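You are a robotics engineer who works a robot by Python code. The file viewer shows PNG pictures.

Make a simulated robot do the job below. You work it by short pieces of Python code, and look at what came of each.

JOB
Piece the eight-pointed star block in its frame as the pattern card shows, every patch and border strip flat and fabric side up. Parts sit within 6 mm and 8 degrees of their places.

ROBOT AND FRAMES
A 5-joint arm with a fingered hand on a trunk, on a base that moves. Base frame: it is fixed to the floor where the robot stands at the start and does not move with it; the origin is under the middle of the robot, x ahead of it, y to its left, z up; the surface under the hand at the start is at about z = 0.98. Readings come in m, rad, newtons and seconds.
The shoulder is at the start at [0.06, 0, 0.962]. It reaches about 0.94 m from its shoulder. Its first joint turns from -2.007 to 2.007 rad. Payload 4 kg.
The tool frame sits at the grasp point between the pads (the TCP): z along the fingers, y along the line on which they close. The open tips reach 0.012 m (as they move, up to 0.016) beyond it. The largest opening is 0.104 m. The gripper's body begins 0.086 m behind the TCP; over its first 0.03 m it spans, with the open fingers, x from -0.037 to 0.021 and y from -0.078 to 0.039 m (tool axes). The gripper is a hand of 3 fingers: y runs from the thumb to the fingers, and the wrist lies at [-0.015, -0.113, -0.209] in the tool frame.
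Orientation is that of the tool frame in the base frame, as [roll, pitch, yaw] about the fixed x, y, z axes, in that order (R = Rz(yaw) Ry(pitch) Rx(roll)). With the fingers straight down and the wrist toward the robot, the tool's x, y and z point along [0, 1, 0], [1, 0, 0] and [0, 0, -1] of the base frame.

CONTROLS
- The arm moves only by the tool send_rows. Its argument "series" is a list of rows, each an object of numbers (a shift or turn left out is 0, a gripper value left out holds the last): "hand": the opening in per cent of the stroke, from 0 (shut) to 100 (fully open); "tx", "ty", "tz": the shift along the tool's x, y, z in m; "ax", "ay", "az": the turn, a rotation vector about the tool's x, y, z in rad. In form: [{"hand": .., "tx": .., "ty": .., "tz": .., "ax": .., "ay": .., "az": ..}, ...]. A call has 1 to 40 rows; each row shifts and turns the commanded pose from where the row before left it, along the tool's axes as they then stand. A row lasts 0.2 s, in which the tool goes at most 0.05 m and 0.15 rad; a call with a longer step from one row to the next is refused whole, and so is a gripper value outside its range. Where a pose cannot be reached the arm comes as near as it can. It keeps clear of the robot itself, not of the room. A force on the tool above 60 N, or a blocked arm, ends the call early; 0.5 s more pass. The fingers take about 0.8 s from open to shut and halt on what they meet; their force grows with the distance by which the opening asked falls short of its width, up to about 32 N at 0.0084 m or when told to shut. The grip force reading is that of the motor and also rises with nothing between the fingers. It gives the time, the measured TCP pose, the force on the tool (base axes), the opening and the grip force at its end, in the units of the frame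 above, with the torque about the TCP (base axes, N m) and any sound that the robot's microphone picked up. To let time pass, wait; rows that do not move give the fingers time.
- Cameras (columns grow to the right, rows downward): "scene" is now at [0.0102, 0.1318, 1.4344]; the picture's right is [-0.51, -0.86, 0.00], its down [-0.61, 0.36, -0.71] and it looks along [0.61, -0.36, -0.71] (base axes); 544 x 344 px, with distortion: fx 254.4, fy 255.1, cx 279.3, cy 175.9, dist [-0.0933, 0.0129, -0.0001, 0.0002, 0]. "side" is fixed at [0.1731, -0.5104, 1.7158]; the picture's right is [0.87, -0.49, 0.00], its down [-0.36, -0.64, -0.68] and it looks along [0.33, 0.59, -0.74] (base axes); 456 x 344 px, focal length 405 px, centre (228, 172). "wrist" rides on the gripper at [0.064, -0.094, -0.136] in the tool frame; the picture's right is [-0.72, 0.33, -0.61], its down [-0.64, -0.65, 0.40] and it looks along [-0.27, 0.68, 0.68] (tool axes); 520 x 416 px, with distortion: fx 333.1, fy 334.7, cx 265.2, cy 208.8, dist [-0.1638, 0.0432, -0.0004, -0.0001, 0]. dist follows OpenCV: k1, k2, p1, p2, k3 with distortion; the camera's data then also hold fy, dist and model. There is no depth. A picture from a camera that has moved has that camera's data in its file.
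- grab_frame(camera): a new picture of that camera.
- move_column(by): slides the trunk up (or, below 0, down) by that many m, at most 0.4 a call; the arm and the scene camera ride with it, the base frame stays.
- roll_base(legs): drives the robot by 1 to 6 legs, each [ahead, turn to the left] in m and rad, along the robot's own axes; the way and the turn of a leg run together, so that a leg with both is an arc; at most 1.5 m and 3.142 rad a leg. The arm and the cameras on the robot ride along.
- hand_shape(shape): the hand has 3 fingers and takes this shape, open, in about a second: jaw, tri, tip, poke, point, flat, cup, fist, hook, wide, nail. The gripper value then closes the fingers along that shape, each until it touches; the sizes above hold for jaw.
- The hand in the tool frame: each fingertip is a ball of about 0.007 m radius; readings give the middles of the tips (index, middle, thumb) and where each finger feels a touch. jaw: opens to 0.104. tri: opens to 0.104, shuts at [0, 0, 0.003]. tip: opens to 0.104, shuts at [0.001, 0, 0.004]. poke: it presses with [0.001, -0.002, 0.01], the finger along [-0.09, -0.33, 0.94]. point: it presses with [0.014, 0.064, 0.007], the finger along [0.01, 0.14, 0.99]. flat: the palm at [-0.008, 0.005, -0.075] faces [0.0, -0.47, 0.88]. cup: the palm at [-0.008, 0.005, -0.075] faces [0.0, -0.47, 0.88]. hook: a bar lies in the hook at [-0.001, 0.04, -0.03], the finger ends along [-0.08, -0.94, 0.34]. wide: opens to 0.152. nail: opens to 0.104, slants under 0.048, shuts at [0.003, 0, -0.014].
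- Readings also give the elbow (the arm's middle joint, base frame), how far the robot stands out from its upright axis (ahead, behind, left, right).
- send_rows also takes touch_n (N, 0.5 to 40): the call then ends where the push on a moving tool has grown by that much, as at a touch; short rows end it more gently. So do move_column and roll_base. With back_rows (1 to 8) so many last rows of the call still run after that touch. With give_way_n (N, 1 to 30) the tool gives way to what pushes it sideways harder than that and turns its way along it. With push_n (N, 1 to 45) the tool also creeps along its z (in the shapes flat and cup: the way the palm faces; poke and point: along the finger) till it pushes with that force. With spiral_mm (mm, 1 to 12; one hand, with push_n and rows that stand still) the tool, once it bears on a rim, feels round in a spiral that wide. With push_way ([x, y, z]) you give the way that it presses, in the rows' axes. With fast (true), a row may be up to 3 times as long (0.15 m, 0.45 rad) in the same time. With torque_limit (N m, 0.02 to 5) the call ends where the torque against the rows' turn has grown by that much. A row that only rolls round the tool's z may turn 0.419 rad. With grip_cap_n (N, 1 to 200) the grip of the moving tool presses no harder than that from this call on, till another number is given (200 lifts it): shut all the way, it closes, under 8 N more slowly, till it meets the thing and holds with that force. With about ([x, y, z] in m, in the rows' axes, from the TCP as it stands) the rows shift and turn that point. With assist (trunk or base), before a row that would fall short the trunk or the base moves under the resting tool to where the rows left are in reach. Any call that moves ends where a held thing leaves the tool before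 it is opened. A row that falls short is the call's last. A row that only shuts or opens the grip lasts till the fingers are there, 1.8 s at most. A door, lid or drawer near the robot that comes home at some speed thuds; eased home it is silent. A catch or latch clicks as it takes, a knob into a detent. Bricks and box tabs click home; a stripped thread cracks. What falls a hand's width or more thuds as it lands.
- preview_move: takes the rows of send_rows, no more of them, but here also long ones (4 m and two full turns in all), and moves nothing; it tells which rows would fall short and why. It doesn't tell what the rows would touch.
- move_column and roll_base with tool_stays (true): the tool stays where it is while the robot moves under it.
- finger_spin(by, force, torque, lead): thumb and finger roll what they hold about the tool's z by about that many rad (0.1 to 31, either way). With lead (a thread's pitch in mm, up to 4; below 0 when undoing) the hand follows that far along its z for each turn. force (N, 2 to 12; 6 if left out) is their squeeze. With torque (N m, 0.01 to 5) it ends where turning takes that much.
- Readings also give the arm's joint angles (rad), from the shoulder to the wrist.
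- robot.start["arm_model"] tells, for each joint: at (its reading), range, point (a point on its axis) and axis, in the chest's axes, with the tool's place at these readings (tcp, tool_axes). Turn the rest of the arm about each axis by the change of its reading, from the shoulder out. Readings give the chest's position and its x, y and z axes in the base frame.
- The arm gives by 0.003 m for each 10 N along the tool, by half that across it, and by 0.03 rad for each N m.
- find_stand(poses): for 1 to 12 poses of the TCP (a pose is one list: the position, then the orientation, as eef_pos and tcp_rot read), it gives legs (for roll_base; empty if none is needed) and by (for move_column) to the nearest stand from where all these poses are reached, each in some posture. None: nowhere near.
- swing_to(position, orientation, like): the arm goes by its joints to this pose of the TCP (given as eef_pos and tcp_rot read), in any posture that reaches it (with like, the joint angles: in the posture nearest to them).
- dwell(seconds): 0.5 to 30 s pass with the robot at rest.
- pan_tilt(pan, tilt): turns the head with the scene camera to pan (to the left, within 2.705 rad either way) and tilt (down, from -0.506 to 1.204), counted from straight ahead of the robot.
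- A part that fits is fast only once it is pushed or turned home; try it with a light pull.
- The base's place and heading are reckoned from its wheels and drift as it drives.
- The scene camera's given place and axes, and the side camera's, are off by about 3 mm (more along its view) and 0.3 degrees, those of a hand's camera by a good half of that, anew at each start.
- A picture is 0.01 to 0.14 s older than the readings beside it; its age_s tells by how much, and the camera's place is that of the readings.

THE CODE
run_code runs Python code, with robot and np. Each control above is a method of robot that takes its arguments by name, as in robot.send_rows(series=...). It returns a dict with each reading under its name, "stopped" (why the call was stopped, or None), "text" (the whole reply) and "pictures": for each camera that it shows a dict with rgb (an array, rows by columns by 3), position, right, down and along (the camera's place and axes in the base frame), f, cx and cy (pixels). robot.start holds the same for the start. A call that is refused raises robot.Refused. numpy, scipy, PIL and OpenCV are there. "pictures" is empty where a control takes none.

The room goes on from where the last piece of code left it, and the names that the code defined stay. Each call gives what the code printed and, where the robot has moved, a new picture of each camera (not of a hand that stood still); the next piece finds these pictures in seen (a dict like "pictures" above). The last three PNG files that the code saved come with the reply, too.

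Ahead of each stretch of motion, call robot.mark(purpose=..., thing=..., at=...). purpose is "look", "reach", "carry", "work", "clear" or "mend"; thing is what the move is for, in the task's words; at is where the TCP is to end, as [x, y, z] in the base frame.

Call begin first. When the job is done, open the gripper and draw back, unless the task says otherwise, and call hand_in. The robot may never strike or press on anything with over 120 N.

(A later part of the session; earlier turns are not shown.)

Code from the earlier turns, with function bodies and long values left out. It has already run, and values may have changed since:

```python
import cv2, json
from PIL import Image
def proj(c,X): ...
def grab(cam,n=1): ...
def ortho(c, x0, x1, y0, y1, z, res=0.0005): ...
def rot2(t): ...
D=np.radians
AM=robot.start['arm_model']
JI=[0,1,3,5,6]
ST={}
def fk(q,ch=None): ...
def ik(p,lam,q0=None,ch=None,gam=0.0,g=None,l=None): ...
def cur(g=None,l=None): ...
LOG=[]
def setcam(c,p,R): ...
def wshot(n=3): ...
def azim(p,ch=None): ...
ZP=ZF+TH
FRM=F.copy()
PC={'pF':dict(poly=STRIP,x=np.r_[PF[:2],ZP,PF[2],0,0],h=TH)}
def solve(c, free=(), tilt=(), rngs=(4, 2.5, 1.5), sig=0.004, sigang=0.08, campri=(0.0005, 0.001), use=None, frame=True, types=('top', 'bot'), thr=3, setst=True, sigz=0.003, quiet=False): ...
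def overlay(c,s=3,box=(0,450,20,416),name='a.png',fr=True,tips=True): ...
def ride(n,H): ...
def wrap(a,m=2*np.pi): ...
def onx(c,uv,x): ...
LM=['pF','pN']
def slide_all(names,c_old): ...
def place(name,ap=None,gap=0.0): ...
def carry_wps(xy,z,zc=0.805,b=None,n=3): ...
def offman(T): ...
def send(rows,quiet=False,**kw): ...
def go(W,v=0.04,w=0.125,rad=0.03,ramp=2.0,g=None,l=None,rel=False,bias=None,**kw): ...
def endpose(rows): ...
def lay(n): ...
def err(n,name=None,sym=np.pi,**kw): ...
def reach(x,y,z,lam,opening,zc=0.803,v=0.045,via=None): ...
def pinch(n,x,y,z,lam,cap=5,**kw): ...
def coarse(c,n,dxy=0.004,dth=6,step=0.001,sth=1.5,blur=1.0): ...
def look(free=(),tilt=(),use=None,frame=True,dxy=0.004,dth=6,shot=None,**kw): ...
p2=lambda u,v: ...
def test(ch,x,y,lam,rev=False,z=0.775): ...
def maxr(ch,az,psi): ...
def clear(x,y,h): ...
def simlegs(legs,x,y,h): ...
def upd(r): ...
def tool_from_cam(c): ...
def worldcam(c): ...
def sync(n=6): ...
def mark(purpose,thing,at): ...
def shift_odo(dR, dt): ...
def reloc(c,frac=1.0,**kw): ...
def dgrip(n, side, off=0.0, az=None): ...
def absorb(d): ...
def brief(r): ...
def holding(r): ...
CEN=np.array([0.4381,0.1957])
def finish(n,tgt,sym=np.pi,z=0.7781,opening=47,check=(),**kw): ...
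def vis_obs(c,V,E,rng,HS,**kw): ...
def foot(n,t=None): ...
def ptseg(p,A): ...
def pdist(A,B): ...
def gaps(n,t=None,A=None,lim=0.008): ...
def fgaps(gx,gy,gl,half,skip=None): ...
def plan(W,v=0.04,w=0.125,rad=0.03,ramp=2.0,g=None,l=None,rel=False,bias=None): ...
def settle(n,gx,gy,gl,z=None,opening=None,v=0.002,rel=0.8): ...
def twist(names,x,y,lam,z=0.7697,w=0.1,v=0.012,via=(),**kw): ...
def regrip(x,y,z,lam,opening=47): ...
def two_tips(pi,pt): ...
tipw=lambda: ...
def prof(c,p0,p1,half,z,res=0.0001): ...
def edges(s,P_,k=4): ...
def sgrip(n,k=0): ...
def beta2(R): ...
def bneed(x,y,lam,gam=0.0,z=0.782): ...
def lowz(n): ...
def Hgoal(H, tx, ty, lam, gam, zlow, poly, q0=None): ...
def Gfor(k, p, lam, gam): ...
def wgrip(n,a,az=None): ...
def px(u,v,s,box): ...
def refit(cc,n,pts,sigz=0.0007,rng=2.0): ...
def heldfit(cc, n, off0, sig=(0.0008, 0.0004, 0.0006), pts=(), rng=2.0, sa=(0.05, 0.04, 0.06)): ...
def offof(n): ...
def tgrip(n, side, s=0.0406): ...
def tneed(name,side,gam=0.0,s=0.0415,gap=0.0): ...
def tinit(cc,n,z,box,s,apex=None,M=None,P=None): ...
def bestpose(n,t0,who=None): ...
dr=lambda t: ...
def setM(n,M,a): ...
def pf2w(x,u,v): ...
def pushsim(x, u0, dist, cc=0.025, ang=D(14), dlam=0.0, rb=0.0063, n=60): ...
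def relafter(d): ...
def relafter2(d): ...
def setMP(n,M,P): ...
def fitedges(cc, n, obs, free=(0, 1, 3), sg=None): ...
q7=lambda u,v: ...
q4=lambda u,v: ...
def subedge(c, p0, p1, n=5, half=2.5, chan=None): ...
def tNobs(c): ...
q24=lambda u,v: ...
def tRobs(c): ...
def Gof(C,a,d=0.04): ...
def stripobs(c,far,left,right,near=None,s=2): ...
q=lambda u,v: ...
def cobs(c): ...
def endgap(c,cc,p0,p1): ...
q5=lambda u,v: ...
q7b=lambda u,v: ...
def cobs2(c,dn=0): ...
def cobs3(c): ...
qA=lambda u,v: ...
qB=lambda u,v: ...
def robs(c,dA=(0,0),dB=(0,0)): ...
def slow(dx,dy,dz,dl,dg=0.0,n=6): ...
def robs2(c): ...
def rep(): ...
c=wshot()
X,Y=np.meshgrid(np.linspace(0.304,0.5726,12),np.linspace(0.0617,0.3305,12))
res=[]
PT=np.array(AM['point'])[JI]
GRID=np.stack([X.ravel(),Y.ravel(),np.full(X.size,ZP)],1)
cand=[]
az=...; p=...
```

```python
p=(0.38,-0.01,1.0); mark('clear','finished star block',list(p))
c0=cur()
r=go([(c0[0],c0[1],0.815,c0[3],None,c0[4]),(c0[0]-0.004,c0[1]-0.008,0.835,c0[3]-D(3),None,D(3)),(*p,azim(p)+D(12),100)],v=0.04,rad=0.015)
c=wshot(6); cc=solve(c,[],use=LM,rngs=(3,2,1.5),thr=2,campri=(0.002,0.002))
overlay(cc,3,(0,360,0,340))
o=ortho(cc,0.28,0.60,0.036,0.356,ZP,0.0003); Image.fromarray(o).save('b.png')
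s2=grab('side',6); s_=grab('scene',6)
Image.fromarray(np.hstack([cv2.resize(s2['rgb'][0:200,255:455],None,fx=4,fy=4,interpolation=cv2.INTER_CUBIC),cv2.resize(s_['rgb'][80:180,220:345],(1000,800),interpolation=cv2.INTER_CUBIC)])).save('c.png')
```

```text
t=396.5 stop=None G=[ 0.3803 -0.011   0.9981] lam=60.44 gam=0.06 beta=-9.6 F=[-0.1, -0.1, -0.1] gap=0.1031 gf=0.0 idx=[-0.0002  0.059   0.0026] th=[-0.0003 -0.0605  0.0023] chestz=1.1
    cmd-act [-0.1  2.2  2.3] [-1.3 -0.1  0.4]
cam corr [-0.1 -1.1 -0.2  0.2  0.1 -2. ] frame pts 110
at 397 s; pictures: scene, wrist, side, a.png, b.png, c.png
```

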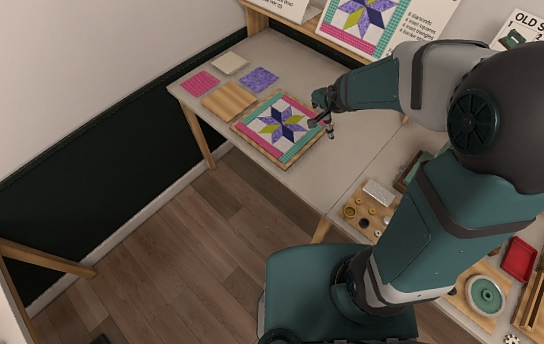

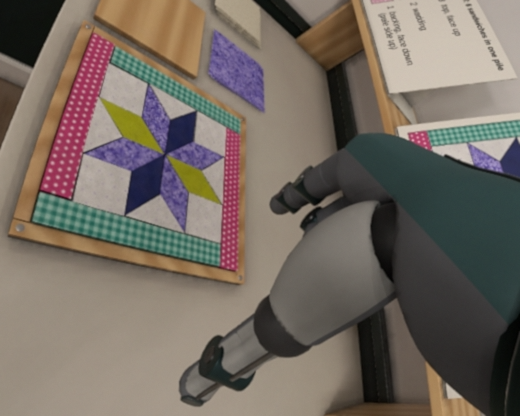

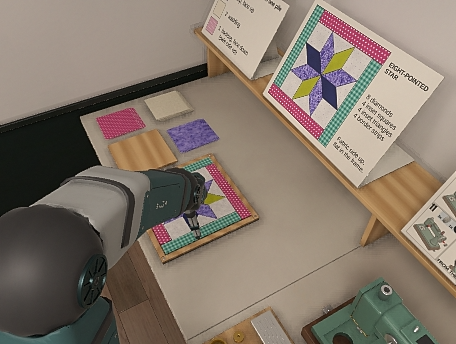

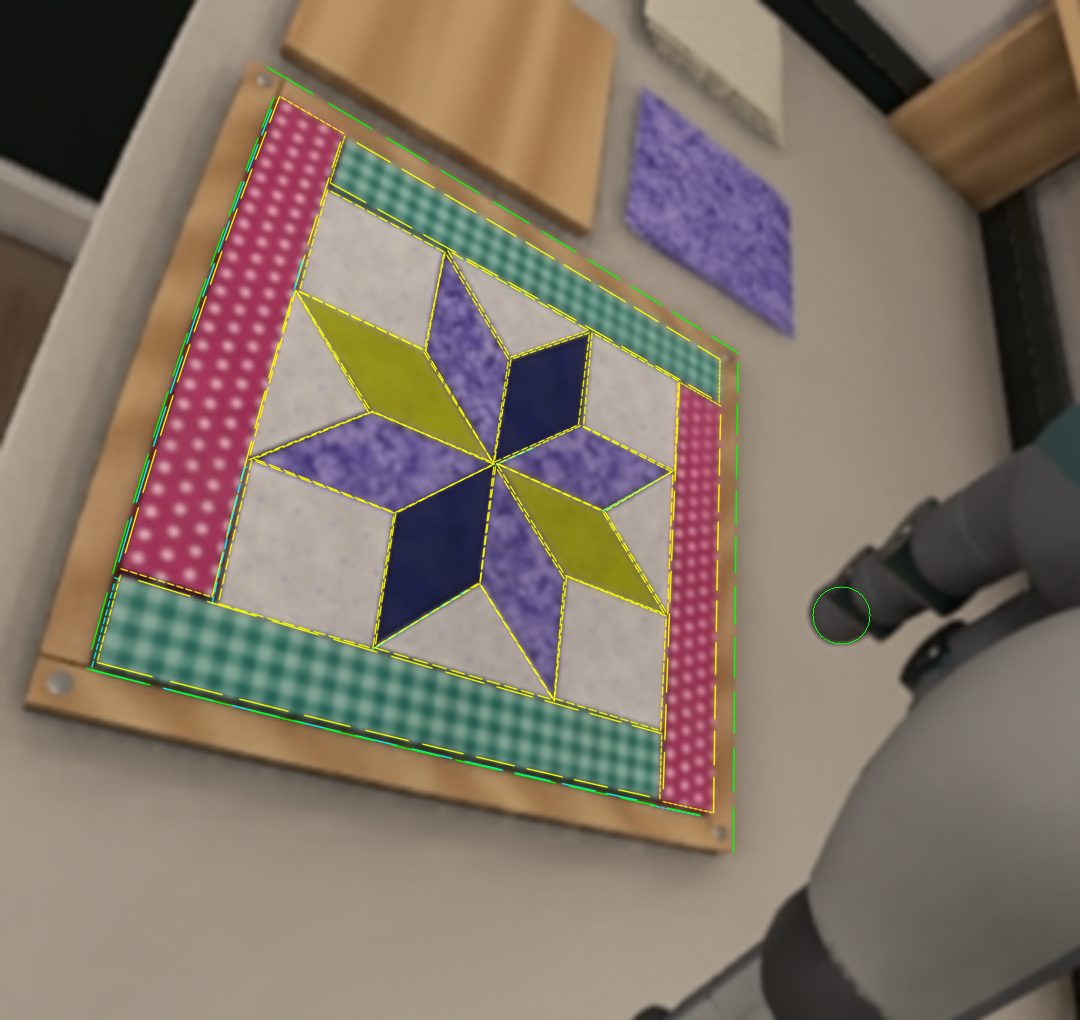

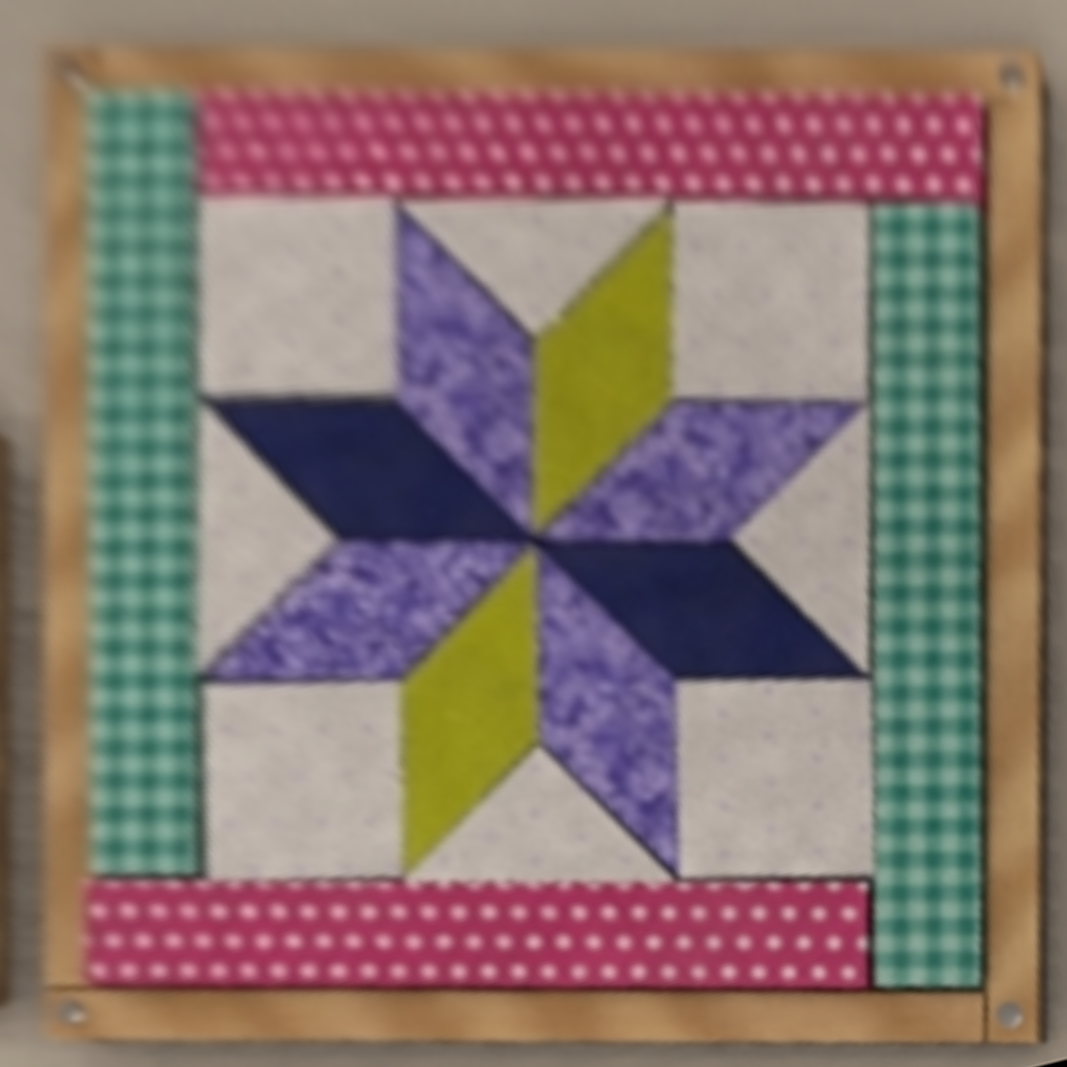

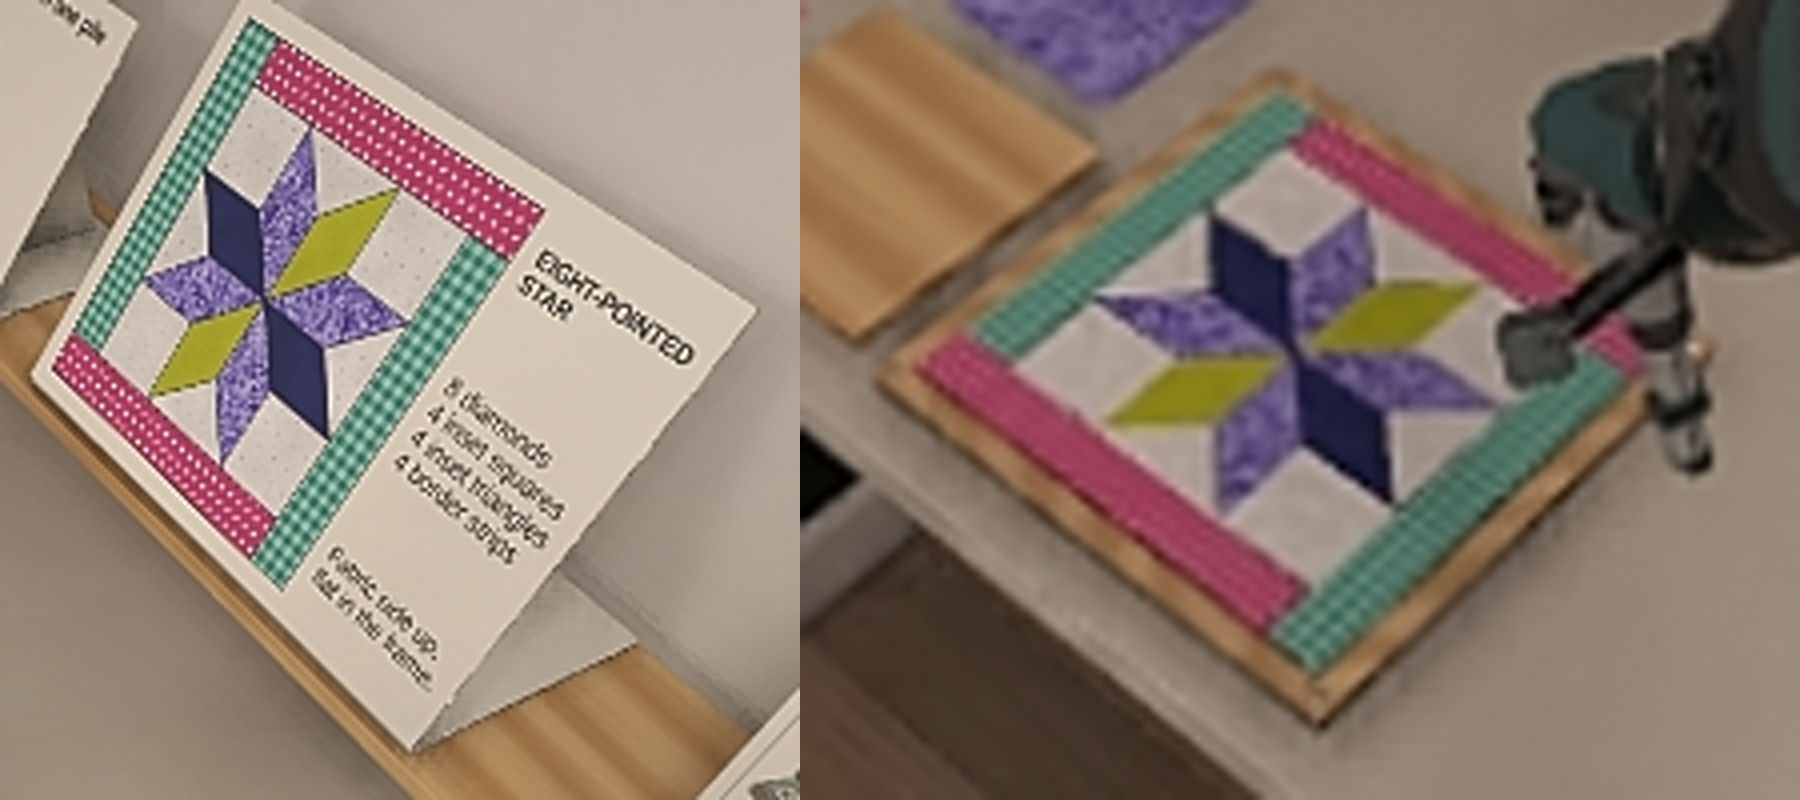

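```python
CEN0=CEN.copy(); CEN=FRM[:2].copy()
for n in LM:
    x_=PC[n]['x']
    if n[0] in 'Dst':
        t=place(n); sym=np.pi if n[0]=='D' else np.pi/2 if n[0]=='s' else 2*np.pi
    else:
        a_=FRM[3]/2-0.0010-0.01565; b_=FRM[3]/2-0.0012-0.1173
        o_=dict(pF=(a_,-b_,np.pi/2),pN=(-a_,b_,np.pi/2),cL=(b_,a_,0),cR=(-b_,-a_,0))[n]; t=(*(FRM[:2]+rot2(FRM[2])@o_[:2]),o_[2]+FRM[2]); sym=np.pi
    print(n,round(float(np.linalg.norm(x_[:2]-t[:2])*1000),1),'mm',round(float(np.degrees(wrap(x_[3]-t[2],sym))),1),'deg')
CEN=CEN0; print(len(LM))
import re
print([l for t in LOG for l in t.split('\n') if re.search('sound|thud|heard|click',l)][-10:])
```

```text
pF 1.3 mm -0.0 deg
pN 1.1 mm -0.0 deg
D4 0.6 mm -0.9 deg
D8 0.8 mm 0.8 deg
D3 0.7 mm -0.4 deg
D7 1.2 mm 0.3 deg
D2 0.2 mm -0.1 deg
D6 2.4 mm 1.3 deg
sNR 1.6 mm 0.6 deg
sFL 2.1 mm 0.6 deg
D1 1.5 mm 0.0 deg
D5 1.6 mm 0.0 deg
sFR 0.5 mm -0.8 deg
sNL 2.3 mm 1.1 deg
tL 0.8 mm -0.3 deg
tF 1.8 mm 0.3 deg
tN 3.5 mm 0.1 deg
tR 1.0 mm 0.1 deg
cL 0.4 mm 0.0 deg
cR 0.3 mm 0.1 deg
20
[]
at 397 s; pictures: none, as the robot has not moved
```

Request:
hand_in()

```text
Handed in.
```

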